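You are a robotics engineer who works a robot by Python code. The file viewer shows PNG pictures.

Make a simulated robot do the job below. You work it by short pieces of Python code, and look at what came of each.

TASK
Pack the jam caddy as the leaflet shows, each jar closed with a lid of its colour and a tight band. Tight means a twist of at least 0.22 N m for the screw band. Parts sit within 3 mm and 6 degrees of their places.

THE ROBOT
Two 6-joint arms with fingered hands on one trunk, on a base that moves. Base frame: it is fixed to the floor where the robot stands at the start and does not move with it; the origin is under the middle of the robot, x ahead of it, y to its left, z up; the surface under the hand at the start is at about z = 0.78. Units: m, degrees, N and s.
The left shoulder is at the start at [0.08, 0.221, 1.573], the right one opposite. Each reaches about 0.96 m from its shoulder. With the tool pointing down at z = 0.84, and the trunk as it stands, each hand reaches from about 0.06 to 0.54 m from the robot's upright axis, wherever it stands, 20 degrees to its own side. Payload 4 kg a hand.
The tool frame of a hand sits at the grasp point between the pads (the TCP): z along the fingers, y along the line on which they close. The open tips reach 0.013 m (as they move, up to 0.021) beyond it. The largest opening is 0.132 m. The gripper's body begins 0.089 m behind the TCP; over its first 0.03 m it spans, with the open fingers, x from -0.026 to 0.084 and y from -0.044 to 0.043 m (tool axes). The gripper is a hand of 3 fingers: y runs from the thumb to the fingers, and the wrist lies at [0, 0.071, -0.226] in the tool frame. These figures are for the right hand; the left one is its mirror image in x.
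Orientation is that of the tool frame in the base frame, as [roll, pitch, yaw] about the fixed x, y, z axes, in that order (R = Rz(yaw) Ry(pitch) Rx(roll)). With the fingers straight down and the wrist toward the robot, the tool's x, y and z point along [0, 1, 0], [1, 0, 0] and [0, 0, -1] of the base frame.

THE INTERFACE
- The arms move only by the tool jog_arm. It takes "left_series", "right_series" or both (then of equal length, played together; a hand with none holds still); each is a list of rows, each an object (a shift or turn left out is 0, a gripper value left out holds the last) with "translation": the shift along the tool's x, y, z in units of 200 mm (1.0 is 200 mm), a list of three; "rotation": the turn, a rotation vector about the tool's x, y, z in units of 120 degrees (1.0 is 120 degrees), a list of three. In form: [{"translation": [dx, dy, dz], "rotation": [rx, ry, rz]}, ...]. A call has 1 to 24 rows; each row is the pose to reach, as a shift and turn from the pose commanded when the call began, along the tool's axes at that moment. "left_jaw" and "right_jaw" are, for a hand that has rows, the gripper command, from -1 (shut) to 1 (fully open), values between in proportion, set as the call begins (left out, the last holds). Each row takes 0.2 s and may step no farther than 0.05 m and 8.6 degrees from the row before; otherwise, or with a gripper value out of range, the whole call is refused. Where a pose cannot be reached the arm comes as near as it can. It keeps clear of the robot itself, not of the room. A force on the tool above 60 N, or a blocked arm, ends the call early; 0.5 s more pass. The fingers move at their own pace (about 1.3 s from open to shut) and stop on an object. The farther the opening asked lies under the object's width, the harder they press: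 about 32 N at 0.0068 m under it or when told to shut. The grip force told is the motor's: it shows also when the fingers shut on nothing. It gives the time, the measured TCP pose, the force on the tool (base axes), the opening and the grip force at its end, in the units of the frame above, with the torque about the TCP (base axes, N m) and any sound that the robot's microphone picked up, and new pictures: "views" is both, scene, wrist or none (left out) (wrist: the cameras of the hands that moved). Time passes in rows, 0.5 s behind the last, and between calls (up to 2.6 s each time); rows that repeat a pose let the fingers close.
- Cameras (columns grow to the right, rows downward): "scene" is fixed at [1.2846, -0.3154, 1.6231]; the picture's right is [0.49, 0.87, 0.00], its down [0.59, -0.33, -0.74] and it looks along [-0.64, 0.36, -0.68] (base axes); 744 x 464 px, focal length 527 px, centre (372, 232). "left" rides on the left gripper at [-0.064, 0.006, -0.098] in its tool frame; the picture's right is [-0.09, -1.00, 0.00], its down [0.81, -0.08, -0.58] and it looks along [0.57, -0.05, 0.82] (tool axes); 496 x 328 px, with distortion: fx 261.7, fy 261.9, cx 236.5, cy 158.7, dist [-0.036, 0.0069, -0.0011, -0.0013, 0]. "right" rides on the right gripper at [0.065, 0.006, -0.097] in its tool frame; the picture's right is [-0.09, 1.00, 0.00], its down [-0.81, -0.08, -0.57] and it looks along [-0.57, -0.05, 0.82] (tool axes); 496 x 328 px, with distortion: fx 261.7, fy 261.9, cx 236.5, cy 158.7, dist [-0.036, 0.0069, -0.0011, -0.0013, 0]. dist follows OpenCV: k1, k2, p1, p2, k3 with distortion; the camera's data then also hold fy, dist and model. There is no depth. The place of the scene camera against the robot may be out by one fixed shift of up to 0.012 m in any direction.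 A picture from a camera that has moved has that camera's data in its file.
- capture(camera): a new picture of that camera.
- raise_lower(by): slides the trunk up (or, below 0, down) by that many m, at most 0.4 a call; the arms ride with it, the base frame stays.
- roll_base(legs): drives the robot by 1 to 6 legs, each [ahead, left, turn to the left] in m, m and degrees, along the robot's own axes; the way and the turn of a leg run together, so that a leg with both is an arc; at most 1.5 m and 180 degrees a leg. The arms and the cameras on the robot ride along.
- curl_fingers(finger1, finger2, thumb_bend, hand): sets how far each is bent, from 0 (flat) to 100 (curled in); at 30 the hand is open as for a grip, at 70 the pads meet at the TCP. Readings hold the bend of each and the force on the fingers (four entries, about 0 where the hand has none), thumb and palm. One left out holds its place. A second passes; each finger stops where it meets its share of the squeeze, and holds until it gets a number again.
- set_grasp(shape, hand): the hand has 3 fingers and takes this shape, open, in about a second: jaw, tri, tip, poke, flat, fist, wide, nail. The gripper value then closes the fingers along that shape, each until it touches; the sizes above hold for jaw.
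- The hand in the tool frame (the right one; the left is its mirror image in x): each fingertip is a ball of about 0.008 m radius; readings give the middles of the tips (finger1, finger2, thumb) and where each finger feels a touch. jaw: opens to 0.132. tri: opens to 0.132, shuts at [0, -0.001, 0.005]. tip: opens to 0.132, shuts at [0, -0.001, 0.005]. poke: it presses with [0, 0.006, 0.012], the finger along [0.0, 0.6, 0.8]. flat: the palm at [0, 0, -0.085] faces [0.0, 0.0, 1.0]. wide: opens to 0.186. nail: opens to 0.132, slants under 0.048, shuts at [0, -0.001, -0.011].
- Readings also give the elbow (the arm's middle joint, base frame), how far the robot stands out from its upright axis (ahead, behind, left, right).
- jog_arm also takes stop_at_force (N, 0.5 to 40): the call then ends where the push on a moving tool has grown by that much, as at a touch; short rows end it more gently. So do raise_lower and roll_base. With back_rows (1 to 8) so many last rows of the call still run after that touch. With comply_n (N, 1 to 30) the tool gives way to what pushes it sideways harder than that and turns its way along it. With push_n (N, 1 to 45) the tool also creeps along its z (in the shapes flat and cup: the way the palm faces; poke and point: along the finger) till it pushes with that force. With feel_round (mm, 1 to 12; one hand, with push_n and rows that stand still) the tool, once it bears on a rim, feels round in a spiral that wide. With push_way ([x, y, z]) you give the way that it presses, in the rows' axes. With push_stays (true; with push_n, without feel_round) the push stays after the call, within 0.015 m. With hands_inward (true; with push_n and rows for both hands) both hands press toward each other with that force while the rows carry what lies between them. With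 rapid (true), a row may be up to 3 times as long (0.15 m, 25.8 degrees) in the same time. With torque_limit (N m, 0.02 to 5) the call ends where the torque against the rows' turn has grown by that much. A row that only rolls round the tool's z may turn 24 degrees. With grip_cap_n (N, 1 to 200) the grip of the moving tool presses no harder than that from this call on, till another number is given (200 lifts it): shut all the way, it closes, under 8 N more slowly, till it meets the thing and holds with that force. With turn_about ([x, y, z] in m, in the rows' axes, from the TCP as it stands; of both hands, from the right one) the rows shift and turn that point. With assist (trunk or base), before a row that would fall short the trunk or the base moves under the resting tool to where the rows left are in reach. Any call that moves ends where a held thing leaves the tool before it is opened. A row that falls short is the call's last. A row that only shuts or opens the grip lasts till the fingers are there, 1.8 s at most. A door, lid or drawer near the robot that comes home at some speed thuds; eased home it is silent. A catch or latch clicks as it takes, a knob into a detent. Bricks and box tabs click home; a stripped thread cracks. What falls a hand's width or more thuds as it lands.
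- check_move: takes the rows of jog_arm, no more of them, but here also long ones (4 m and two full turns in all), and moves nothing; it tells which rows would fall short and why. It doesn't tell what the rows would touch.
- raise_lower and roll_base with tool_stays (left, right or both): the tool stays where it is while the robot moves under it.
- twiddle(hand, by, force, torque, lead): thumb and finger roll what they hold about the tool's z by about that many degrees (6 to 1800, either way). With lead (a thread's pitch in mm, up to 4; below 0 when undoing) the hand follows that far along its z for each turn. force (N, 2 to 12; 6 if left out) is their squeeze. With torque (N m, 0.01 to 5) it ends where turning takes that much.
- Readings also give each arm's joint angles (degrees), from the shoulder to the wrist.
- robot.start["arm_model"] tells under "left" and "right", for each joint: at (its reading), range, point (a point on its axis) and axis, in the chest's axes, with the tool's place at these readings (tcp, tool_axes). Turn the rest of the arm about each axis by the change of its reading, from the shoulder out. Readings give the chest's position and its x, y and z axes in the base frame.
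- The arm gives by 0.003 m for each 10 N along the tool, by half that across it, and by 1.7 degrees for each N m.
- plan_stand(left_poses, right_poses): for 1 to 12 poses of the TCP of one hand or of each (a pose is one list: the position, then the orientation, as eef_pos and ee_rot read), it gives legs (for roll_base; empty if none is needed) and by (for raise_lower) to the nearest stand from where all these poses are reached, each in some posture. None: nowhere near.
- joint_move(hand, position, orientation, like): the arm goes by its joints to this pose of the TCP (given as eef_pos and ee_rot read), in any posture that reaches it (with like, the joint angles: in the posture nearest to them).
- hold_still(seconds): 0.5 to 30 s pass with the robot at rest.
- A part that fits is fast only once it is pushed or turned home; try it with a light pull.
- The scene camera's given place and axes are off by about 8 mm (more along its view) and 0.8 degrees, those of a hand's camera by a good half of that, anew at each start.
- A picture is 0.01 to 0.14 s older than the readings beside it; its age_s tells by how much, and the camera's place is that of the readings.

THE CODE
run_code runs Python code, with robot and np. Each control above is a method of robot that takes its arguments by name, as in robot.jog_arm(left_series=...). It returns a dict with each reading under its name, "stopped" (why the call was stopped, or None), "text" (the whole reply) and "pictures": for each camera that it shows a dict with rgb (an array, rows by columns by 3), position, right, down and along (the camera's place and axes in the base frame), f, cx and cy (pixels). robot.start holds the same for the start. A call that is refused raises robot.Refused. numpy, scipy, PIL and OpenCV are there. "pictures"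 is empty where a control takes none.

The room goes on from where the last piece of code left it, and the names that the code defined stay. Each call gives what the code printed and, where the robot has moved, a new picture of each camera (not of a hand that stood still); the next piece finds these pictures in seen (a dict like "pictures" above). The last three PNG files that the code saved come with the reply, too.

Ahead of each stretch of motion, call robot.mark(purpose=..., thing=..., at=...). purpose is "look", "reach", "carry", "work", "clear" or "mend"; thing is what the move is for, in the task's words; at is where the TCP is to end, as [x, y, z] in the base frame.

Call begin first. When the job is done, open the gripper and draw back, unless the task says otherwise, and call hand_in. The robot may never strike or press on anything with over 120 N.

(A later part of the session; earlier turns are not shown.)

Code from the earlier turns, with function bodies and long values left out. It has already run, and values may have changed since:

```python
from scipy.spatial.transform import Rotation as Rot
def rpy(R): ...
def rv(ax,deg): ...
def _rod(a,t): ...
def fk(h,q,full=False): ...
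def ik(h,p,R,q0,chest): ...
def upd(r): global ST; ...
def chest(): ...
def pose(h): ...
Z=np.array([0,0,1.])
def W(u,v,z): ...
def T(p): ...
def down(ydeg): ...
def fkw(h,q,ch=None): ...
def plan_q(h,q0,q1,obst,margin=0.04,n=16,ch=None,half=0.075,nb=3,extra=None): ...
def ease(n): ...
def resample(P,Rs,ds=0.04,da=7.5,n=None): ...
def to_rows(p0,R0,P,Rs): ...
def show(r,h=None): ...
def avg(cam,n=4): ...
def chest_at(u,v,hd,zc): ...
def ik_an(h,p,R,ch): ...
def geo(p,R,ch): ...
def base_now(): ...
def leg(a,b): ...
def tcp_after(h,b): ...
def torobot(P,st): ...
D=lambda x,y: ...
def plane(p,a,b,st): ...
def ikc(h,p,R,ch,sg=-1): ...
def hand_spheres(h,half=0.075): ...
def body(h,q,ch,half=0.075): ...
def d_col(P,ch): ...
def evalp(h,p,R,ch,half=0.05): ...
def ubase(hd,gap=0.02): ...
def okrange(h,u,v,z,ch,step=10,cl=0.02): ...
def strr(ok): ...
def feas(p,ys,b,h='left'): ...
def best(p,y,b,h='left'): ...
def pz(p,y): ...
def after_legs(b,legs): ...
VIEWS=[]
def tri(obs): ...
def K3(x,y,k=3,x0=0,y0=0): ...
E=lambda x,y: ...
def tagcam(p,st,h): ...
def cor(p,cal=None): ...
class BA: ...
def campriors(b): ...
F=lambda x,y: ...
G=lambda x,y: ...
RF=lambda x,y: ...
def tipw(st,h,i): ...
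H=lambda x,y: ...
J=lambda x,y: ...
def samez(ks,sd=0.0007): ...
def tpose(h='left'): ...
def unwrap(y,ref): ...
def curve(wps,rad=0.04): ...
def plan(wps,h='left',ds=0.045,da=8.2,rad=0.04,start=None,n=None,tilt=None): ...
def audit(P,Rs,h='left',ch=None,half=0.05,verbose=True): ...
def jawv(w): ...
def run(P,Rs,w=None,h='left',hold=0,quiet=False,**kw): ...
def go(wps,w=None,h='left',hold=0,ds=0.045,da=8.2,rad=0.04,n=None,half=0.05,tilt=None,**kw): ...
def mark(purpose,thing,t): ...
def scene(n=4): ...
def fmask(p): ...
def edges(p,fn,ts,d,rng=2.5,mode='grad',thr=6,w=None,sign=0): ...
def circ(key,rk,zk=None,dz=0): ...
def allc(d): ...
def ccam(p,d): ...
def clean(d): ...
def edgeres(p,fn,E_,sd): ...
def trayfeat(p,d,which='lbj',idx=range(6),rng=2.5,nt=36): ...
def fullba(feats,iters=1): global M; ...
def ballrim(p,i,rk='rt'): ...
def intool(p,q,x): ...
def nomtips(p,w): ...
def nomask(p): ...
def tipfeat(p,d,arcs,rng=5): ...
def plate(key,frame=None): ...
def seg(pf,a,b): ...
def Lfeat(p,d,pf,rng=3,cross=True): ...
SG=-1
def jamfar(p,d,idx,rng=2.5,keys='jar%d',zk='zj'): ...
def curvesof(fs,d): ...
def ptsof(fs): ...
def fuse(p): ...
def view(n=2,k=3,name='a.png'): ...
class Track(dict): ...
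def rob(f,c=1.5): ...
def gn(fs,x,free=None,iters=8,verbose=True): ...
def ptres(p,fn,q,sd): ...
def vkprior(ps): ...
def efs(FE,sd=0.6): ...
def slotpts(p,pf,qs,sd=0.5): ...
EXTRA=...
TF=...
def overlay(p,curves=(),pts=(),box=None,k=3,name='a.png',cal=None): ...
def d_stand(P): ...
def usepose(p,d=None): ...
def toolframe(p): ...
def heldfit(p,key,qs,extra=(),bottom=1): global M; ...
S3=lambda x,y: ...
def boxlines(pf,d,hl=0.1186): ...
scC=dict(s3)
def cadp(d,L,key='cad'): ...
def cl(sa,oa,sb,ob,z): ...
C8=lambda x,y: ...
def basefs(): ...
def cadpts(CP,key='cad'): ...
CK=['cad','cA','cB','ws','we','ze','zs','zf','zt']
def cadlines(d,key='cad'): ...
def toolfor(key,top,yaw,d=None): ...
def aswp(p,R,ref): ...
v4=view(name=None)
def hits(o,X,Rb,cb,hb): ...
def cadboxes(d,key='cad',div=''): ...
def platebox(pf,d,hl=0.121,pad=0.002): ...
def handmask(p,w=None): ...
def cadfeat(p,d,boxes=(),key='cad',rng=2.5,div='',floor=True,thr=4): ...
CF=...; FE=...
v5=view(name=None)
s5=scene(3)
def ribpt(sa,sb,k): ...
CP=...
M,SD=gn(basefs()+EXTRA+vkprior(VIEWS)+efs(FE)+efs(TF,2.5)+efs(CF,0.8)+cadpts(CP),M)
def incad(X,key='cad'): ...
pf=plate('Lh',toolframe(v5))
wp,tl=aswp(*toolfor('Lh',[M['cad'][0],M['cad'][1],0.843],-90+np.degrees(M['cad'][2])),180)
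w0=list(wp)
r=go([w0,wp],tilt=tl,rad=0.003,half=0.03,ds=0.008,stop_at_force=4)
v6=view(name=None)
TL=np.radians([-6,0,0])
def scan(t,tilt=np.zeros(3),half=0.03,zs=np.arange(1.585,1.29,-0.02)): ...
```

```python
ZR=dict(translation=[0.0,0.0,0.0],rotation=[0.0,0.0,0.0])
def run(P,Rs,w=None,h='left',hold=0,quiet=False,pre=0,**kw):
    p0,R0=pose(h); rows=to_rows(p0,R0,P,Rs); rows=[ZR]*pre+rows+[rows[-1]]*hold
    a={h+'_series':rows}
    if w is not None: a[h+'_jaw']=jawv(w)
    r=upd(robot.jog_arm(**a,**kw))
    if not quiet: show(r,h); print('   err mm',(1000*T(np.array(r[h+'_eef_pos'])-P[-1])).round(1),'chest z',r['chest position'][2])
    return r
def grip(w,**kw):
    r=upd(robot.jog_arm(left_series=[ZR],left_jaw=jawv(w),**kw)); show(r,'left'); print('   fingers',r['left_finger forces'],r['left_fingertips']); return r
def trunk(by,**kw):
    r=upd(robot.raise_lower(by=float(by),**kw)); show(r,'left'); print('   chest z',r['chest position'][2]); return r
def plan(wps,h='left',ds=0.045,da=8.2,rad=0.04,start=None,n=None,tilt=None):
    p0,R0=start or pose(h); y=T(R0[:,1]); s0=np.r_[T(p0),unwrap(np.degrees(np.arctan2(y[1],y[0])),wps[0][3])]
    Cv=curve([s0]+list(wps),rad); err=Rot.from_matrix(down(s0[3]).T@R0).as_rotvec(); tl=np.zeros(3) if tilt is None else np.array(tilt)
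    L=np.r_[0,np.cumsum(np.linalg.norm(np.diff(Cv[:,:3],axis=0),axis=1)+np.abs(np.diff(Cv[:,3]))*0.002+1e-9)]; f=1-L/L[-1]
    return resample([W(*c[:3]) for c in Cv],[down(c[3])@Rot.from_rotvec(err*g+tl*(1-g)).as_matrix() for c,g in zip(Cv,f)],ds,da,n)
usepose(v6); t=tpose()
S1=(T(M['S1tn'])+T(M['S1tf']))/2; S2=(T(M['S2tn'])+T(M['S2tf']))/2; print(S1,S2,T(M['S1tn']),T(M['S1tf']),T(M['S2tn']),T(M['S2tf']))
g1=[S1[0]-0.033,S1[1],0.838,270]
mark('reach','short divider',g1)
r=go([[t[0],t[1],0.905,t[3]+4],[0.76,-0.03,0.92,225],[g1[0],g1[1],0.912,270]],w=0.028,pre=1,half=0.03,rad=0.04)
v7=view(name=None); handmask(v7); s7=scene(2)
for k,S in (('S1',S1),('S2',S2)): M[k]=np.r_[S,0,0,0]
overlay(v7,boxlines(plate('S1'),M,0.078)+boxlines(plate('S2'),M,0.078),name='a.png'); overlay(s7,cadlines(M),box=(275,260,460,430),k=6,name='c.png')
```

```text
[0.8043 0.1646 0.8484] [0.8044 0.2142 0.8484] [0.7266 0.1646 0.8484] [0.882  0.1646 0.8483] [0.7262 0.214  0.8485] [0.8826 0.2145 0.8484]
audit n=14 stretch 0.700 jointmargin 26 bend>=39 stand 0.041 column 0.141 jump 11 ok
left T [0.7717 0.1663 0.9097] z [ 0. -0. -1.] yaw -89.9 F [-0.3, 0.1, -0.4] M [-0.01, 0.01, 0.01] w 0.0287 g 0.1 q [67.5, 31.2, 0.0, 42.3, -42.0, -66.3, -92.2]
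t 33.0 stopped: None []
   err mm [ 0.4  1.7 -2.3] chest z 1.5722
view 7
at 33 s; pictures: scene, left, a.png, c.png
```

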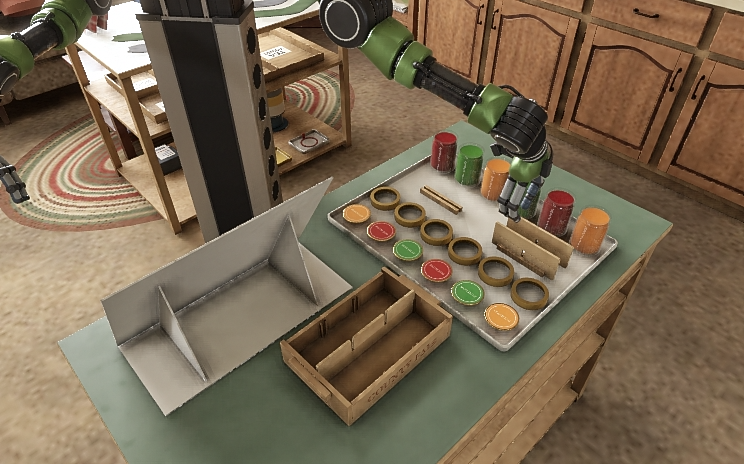

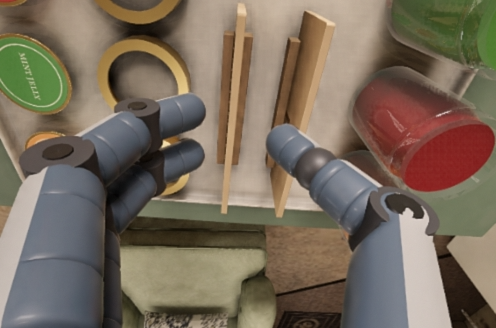

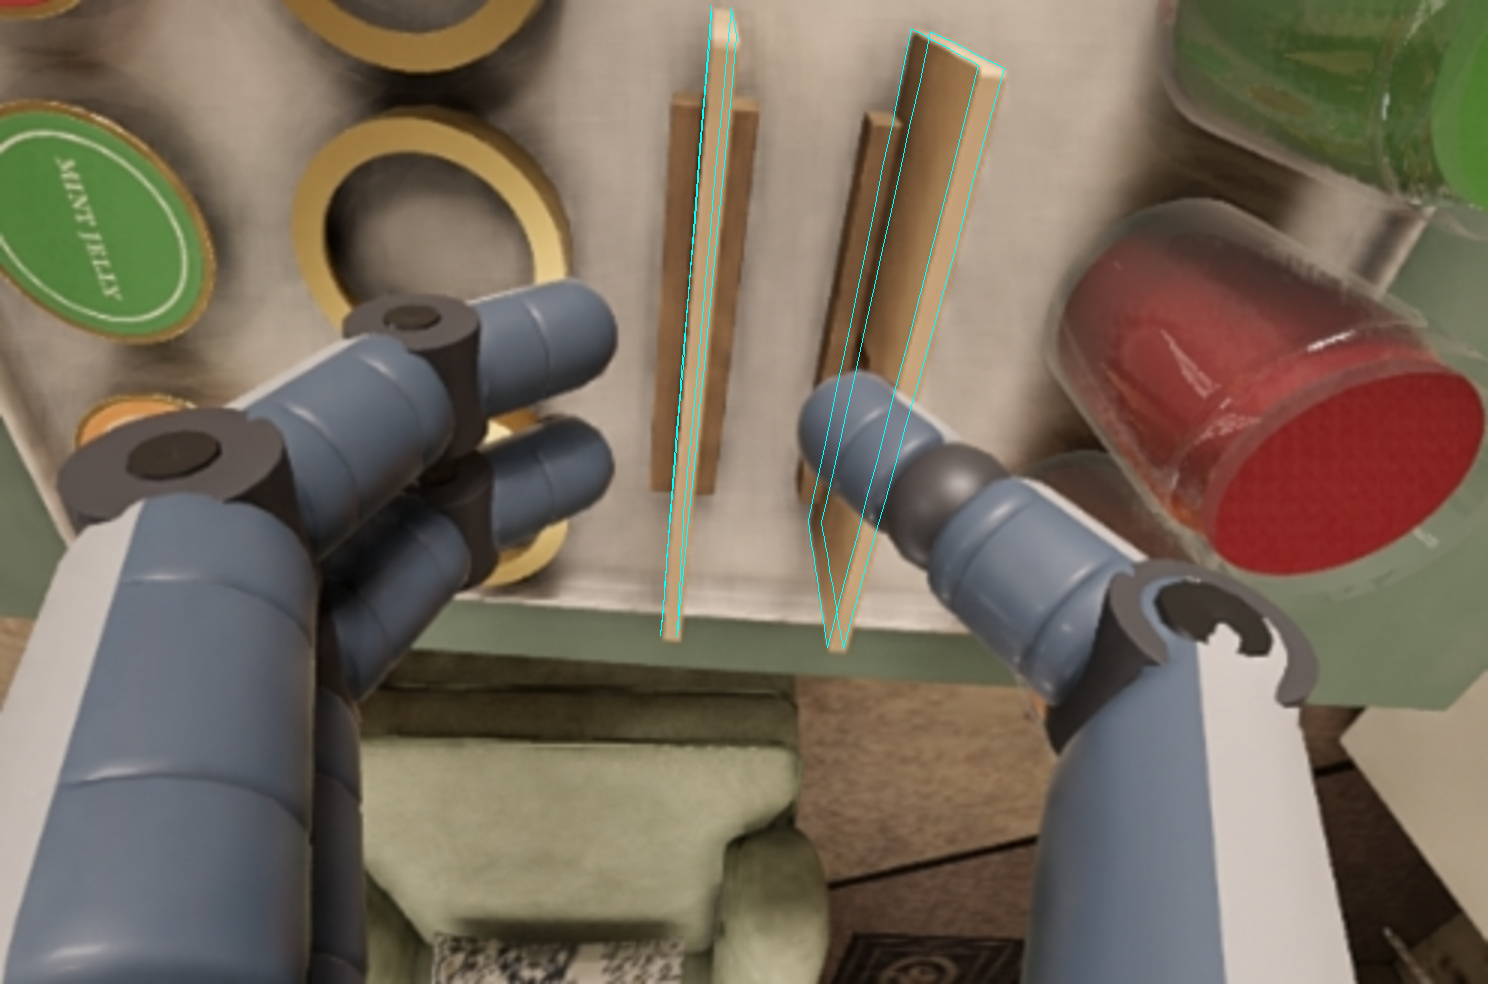

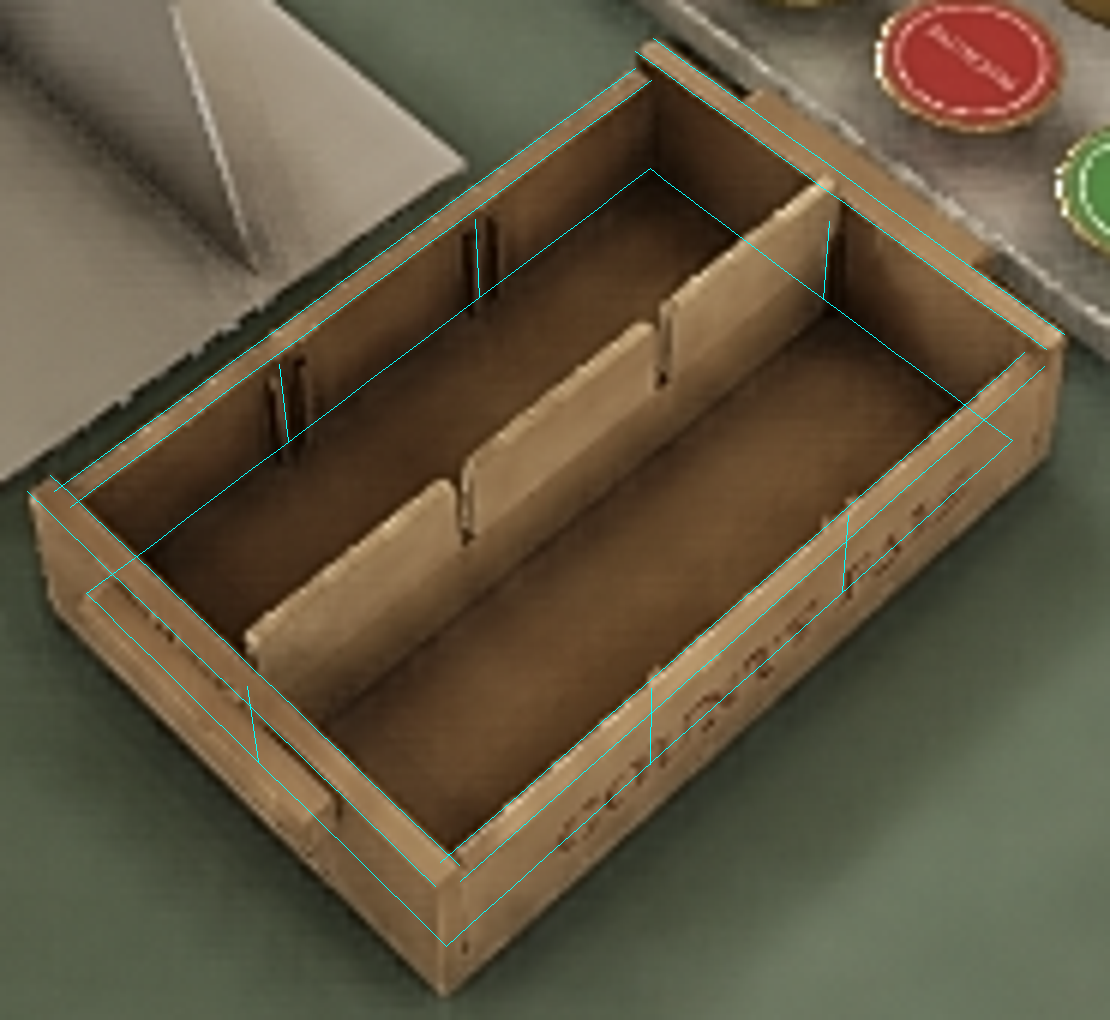

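```python
M['hs']=np.array([0.0785])
def Sfeat(p,d,pf,rng=3,ends=(1,),lo=-0.075):
    out=[]; tn=np.linspace(0.0,1,24)
    for sg in (1,-1):
        fn=seg(pf,lambda d,sg=sg:[lo,sg*d['th'][0],0],lambda d,sg=sg:[0.075,sg*d['th'][0],0]); out.append((fn,edges(p,fn,tn,d,rng,'grad',4,w=[0.4,0.4,0.2],sign=sg*SG)))
    for sg in ends:
        fn=seg(pf,lambda d,sg=sg:[sg*d['hs'][0],-0.001,0],lambda d,sg=sg:[sg*d['hs'][0],0.001,0]); out.append((fn,edges(p,fn,np.array([0,.5,1]),d,rng,'grad',3,w=[1,0,-1])))
    return [(f,e) for f,e in out if len(e[0])]
FE.append((v7,trayfeat(v7,M,'lb',rng=3,nt=50)+jamfar(v7,M,range(6))))
SF=[(v7,Sfeat(v7,M,plate('S1'),ends=(1,-1))+Sfeat(v7,M,plate('S2'),ends=(1,-1)))]
sx=[lambda d,k=k:np.r_[d[k][3:5]/0.002,(d[k][2]-d['L'][2])/0.0003] for k in ('S1','S2')]
M,SD=gn(vkprior([v7])+efs(FE[-1:])+efs(SF)+sx,M,free=['vk7','S1','S2','hs'])
for k in ['vk7','S1','S2','hs']: print(k,M[k],SD[k])
usepose(v7); t=tpose(); print(t)
overlay(v7,curvesof(SF[0][1]+FE[-1][1],M),ptsof(SF[0][1]),name='a.png')
r=trunk(0.8385-t[2])
```

```text
rms 0.55 n 174 it 3
vk7 [-0.0005 -0.0011  0.0005 -0.0009  0.0001 -0.0013] [0.0001 0.0002 0.0001 0.0008 0.0009 0.0007]
S1 [ 0.8045  0.164   0.8484  0.     -0.      0.0001] [0.0007 0.0001 0.0003 0.002  0.002  0.0017]
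S2 [ 0.8044  0.2138  0.8484 -0.     -0.0001 -0.    ] [0.0003 0.0002 0.0003 0.002  0.002  0.0023]
hs [0.0794] [0.0003]
[  0.7712   0.1656   0.9102 269.9758]
left T [0.7718 0.1657 0.8404] z [ 0.    -0.005 -1.   ] yaw -89.7 F [-0.7, 0.1, -0.2] M [0.01, 0.0, -0.01] w 0.0287 g 0.0 q [67.5, 31.2, 0.0, 42.5, -42.0, -66.5, -92.2]
t 34.3 stopped: None []
   chest z 1.5005
at 34 s; pictures: scene, right, left, a.png
```

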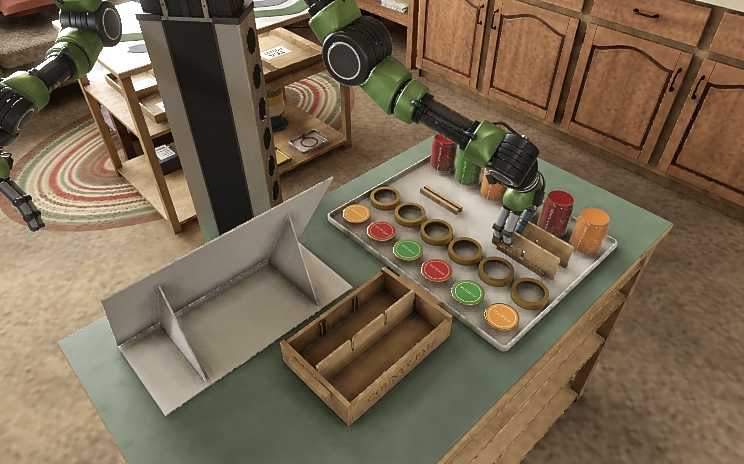

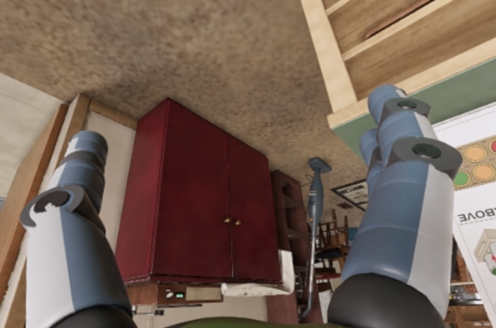

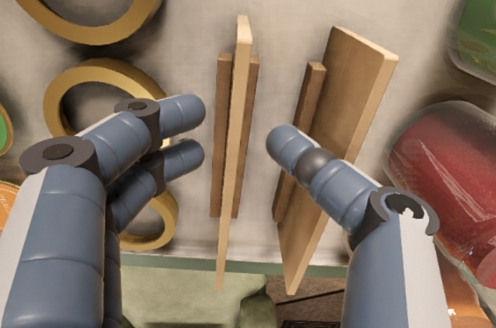

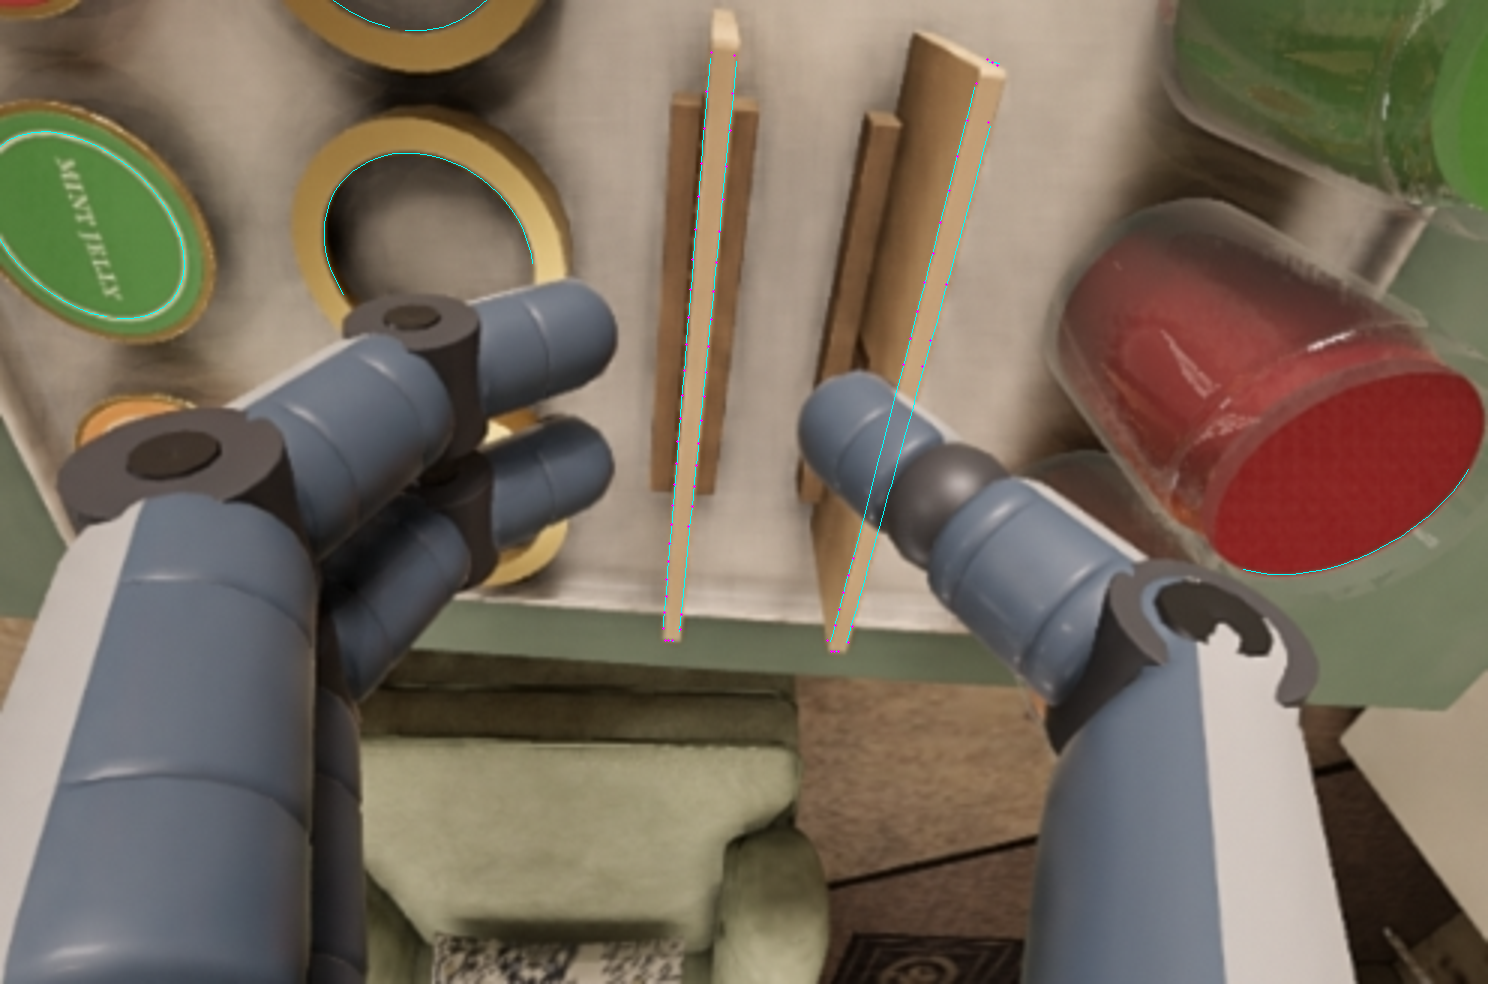

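```python
v8=view(name=None); handmask(v8)
t=tpose(); r=go([[t[0],t[1]-0.0014,t[2],t[3]]],w=0,n=1,hold=2,half=0.03); print(r['left_finger forces'])
assert r['left_gripper_force']>20
mark('carry','short divider',[0.709,-0.189,0.838])
r=trunk(0.065); print(r['left_finger forces'])
v9=view(name=None); handmask(v9); s9=scene(2)
M['Sh']=np.array([0.033,-0.0014,0.009,0.10,0,0]); pf=plate('Sh',toolframe(v9))
overlay(v9,boxlines(pf,M,0.079),box=(150,0,330,328),k=4,name='a.png'); overlay(s9,boxlines(pf,M,0.079),box=(470,170,590,290),k=8,name='c.png')
```

```text
view 8
audit n=1 stretch 0.700 jointmargin 38 bend>=66 stand 0.151 column 0.156 jump 0 ok
left T [0.7703 0.1638 0.838 ] z [ 0.005  0.002 -1.   ] yaw -89.8 F [-0.1, -1.0, 0.1] M [-0.08, -0.01, 0.01] w 0.0032 g 31.9 q [67.2, 30.7, 0.0, 42.9, -42.2, -66.5, -91.7]
t 36.2 stopped: None []
   err mm [-1.5 -0.5 -2.4] chest z 1.5006
[15.3, 16.4, 0.0, 0.0, 30.5, 0.0]
left T [0.7707 0.1649 0.904 ] z [ 0.005  0.005 -1.   ] yaw -89.7 F [0.6, 0.4, -1.0] M [0.0, -0.01, 0.0] w 0.0031 g 31.4 q [67.3, 30.8, 0.0, 42.9, -42.3, -66.6, -91.7]
t 37.6 stopped: None []
   chest z 1.5648
[14.8, 15.3, 0.1, 0.0, 30.1, 0.0]
view 9
at 38 s; pictures: scene, right, left, a.png, c.png
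```

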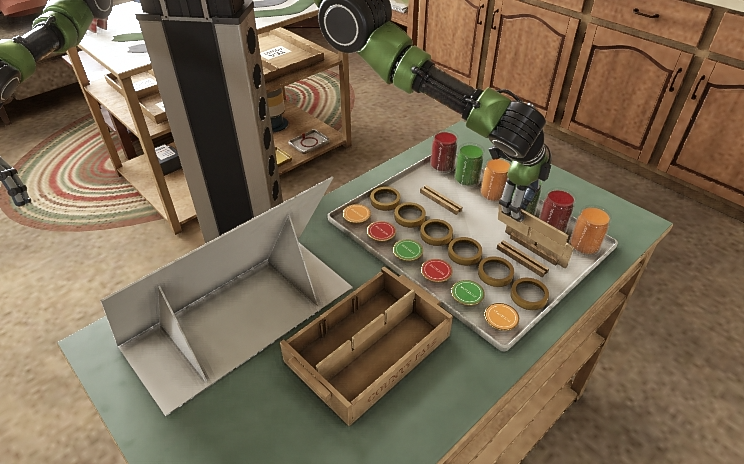

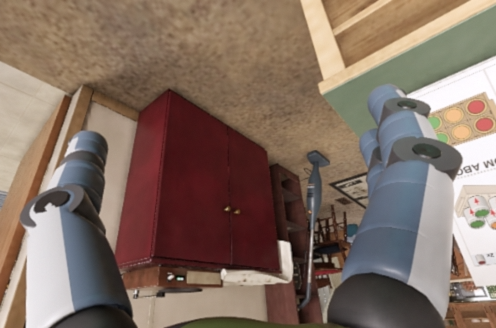

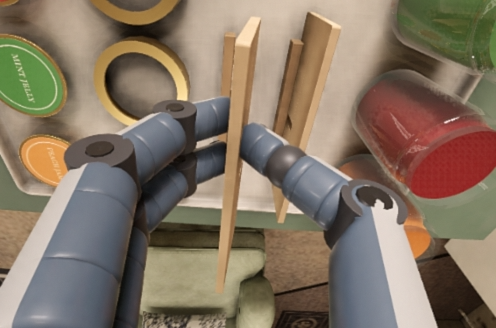

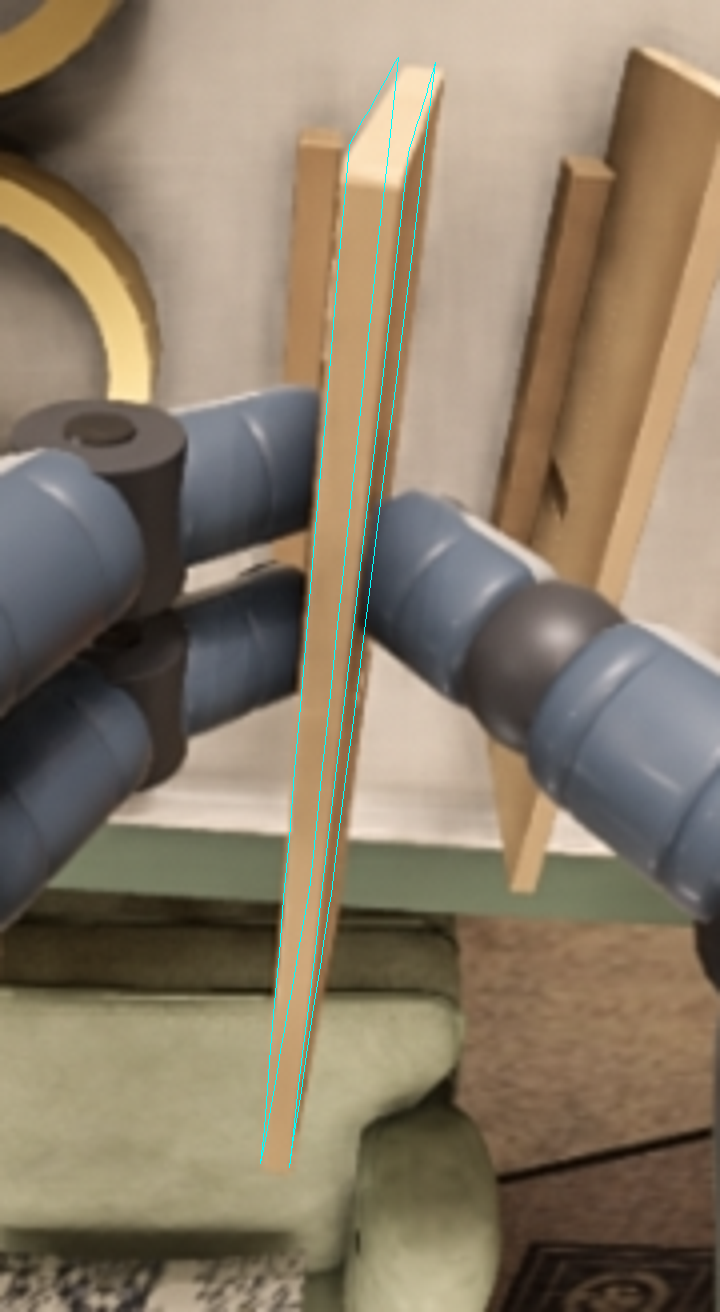

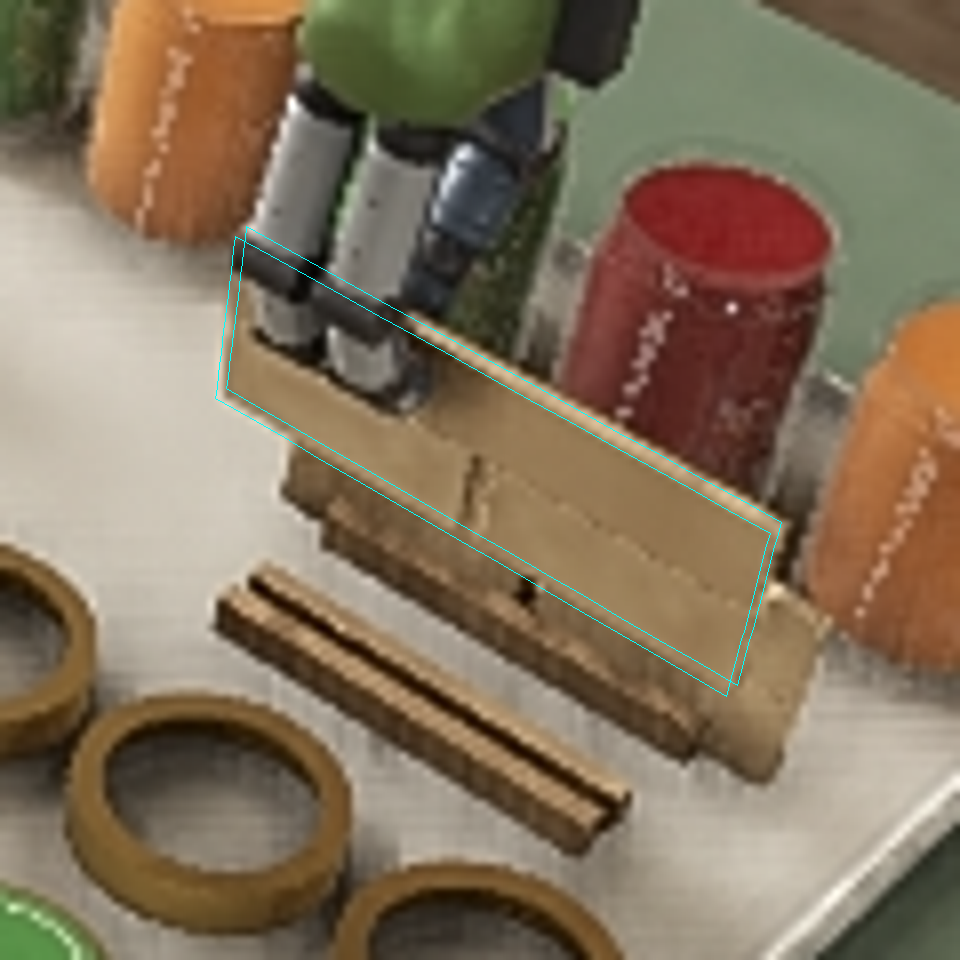

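```python
M['hs']=np.array([0.0782])
def Sends(p,d,pf,rng=4,near=True):
    out=[]
    fn=seg(pf,lambda d:[d['hs'][0],-0.001,0],lambda d:[d['hs'][0],0.001,0]); out.append((fn,edges(p,fn,np.array([0,.5,1]),d,rng,'grad',2,w=[1,-1,0])))
    if near: fn=seg(pf,lambda d:[-d['hs'][0],-0.001,0],lambda d:[-d['hs'][0],0.001,0]); out.append((fn,edges(p,fn,np.array([0,.5,1]),d,rng+3,'grad',2,w=[0.2,0.3,0.5])))
    return out
FE.append((v8,trayfeat(v8,M,'lb',rng=4,nt=50)))
SF=[(p,Sfeat(p,M,plate('S1'),ends=())+Sfeat(p,M,plate('S2'),ends=())+Sends(p,M,plate('S1'))+Sends(p,M,plate('S2'),near=p is v8)) for p in (v7,v8)]
M,SD=gn(vkprior([v7,v8])+efs(FE[-2:])+efs(SF)+sx,M,free=['vk7','vk8','S1','S2','hs'])
for k in ['vk7','vk8','S1','S2','hs']: print(k,M[k],SD[k])
overlay(v8,curvesof(SF[1][1],M),ptsof(SF[1][1]),box=(180,0,420,328),k=4,name='b.png')
def heldS(p,key,pts,z0,lo=-0.075,near=True):
    global M
    pf=plate(key,toolframe(p)); ex=[ptres(p,lambda d,L=L:pf(d,[L[0]*d['hs'][0],0,L[1]*d['H'][0]]),np.array(q),0.5) for L,q in pts]+[lambda d:(d[key][2:3]-z0)/0.001,lambda d:(d[key][4:5])/0.02,lambda d:(d[key][3:4]-0.11)/0.1]
    for it in range(3):
        fs=[]
        if it:
            fs=Sfeat(p,M,pf,3,ends=(),lo=lo)+Sends(p,M,pf,near=near)
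            for a,b in ([(-0.075,-0.055)] if near else [])+[(0.035,0.074)]:
                fn=seg(pf,lambda d,a=a:[a,d['th'][0],-d['H'][0]],lambda d,b=b:[b,d['th'][0],-d['H'][0]]); fs.append((fn,edges(p,fn,np.linspace(0,1,10),M,2.5,'grad',3,w=[-0.3,0,1],sign=1)))
        M,sd=gn(ex+efs([(p,fs)]),M,free=[key],verbose=it==2)
    print(key,M[key][:3]*1000,np.degrees(M[key][3:]),sd[key]); return fs
S4=lambda x,y:K3(x,y,4,150,0)
fs=heldS(v9,'Sh',[((-1,0),S4(373,184)),((-1,-1),S4(421,68)),((1,0),S4(276,1172))],0.0100)
overlay(v9,boxlines(plate('Sh',toolframe(v9)),M,M['hs'][0]),ptsof(fs),box=(150,0,330,328),k=4,name='a.png')
```

```text
rms 0.64 n 299 it 4
vk7 [-0.0006 -0.0011  0.0005 -0.0011  0.     -0.0013] [0.0001 0.0001 0.0001 0.0007 0.0009 0.0006]
vk8 [-0.0002 -0.0005  0.0001 -0.0002 -0.0001  0.    ] [0.0001 0.0001 0.0002 0.0009 0.0009 0.0007]
S1 [ 0.8056  0.1641  0.8484  0.      0.0002 -0.0001] [0.0002 0.0001 0.0003 0.002  0.0019 0.0011]
S2 [ 0.8054  0.2139  0.8485 -0.0001 -0.0005  0.0016] [0.0003 0.0002 0.0002 0.002  0.0018 0.0016]
hs [0.0783] [0.0002]
rms 0.45 n 66 it 1
Sh [34.0969 -1.6336 11.4737] [7.0352 1.1889 0.1913] [0.0001 0.0001 0.0003 0.0016 0.0032 0.0009]
at 38 s; pictures: b.png, a.png
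```

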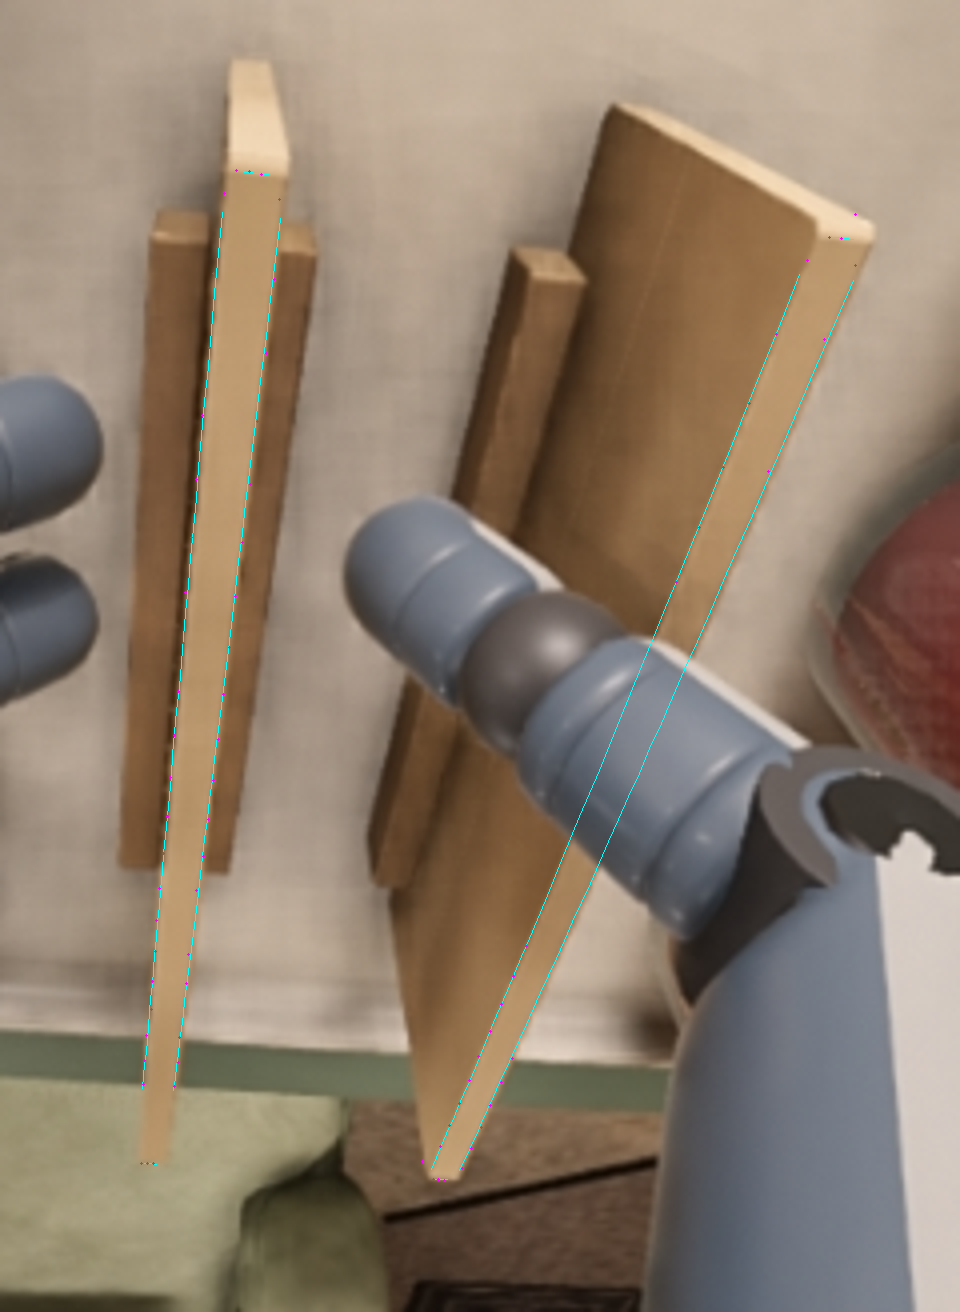

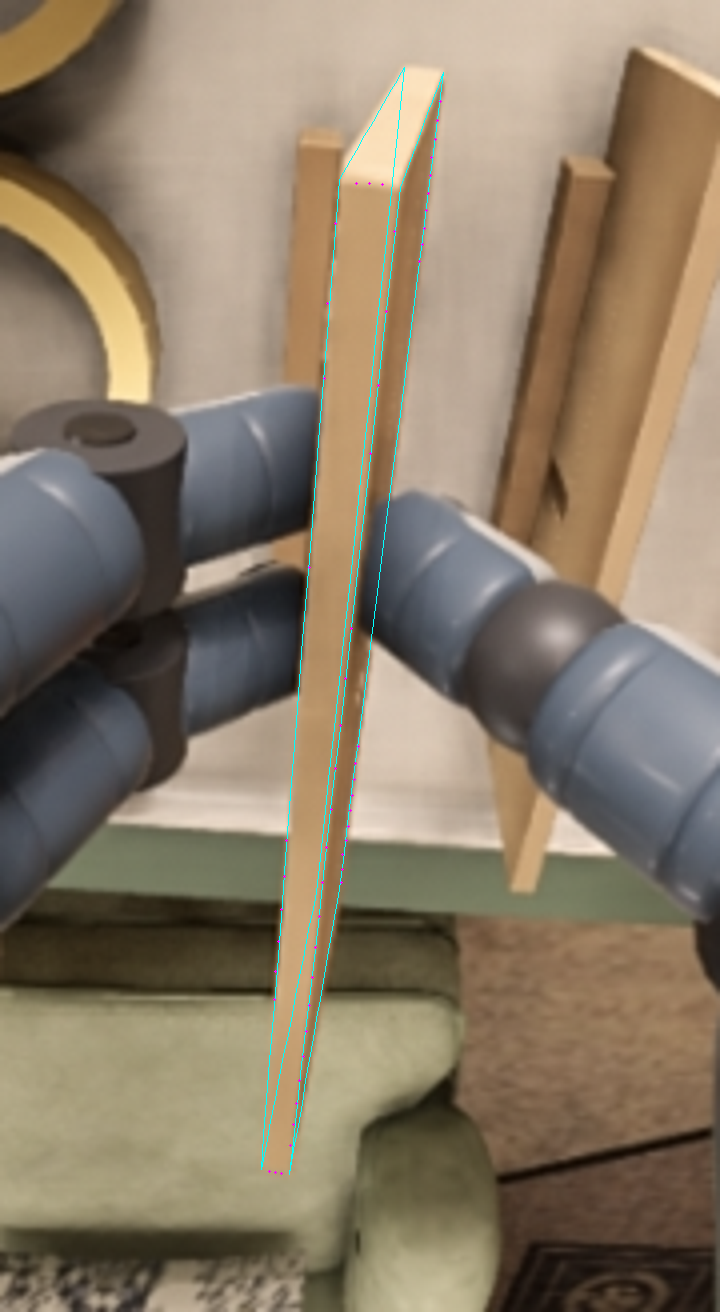

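```python
M['hb']=np.array([0.0783]); M['H']=np.array([0.06])
ex=[ptres(p,lambda d,k=k:plate(k)(d,[-d['hb'][0],0,-d['H'][0]]),np.array(q),0.4) for p,k,q in [(v8,'S1',K3(249,60,4,180,0)),(v8,'S2',K3(623,105,4,180,0)),(v7,'S1',K3(722,9)),(v7,'S2',K3(922,33))]]
M,sd=gn(ex,M,free=['hb','H']); print(M['hb'],M['H'],sd)
def heldS(p,key,pts,z0,lo=-0.075,near=True):
    global M
    pf=plate(key,toolframe(p)); ex=[ptres(p,lambda d,L=L:pf(d,[L[0]*d['hb' if L[1] else 'hs'][0],0,L[1]*d['H'][0]]),np.array(q),0.5) for L,q in pts]+[lambda d:(d[key][2:3]-z0)/0.001,lambda d:(d[key][4:5])/0.01,lambda d:(d[key][3:4]-0.11)/0.1]
    for it in range(3):
        fs=[]
        if it:
            fs=Sfeat(p,M,pf,3,ends=(),lo=lo)+Sends(p,M,pf,near=near)
            for a,b in ([(-0.075,-0.055)] if near else [(-0.035,-0.015)])+[(0.035 if near else 0.055,0.074)]:
                fn=seg(pf,lambda d,a=a:[a,d['th'][0],-d['H'][0]],lambda d,b=b:[b,d['th'][0],-d['H'][0]]); fs.append((fn,edges(p,fn,np.linspace(0,1,10),M,2.5,'grad',3,w=[-0.3,0,1],sign=1)))
        M,sd=gn(ex+efs([(p,fs)]),M,free=[key],verbose=it==2)
    print(key,M[key][:3]*1000,np.degrees(M[key][3:]),sd[key]); return fs
fs=heldS(v9,'Sh',[((-1,0),S4(373,184)),((-1,-1),S4(423,68)),((1,0),S4(276,1172))],0.0105)
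usepose(v9)
def slot(sb,z): return T(cadp(M,[0,sb*0.0413,z])[0])
wp,tl=aswp(*toolfor('Sh',slot(1,0.918),np.degrees(M['cad'][2])),270); print(wp,np.degrees(tl))
r=go([[0.755,0.06,0.925,270],[0.72,-0.13,0.925,271],wp],tilt=tl,rad=0.06,half=0.03)
v10=view(name=None); handmask(v10); s10=scene(3); pf=plate('Sh',toolframe(v10))
overlay(v10,cadlines(M)+boxlines(pf,M,0.0783),name='a.png')
overlay(s10,cadlines(M)+boxlines(pf,M,0.0783),box=(275,240,460,430),k=7,name='b.png')
```

```text
rms 0.76 n 8 it 4
[0.0792] [0.062] {'H': array([0.0006]), 'hb': array([0.0001])}
rms 0.40 n 67 it 1
Sh [34.5719 -1.5971 10.3316] [7.0346 0.4765 0.1805] [0.0001 0.0001 0.0003 0.0016 0.0029 0.0009]
[np.float64(0.7072393923271063), np.float64(-0.18846527294475926), np.float64(0.907257440047929), np.float64(271.41011719221825)] [-7.0338  0.4895 -0.0301]
audit n=11 stretch 0.695 jointmargin 20 bend>=67 stand 0.059 column 0.145 jump 7 ok
left T [ 0.7062 -0.1889  0.9089] z [ 0.008 -0.122 -0.993] yaw -88.7 F [0.0, -0.2, -0.8] M [-0.02, 0.01, -0.04] w 0.003 g 31.8 q [30.3, 17.3, 0.0, 66.2, -30.7, -95.5, -68.5]
t 41.2 stopped: None []
   err mm [-1.  -0.4  1.6] chest z 1.5658
view 10
at 41 s; pictures: scene, left, a.png, b.png
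```

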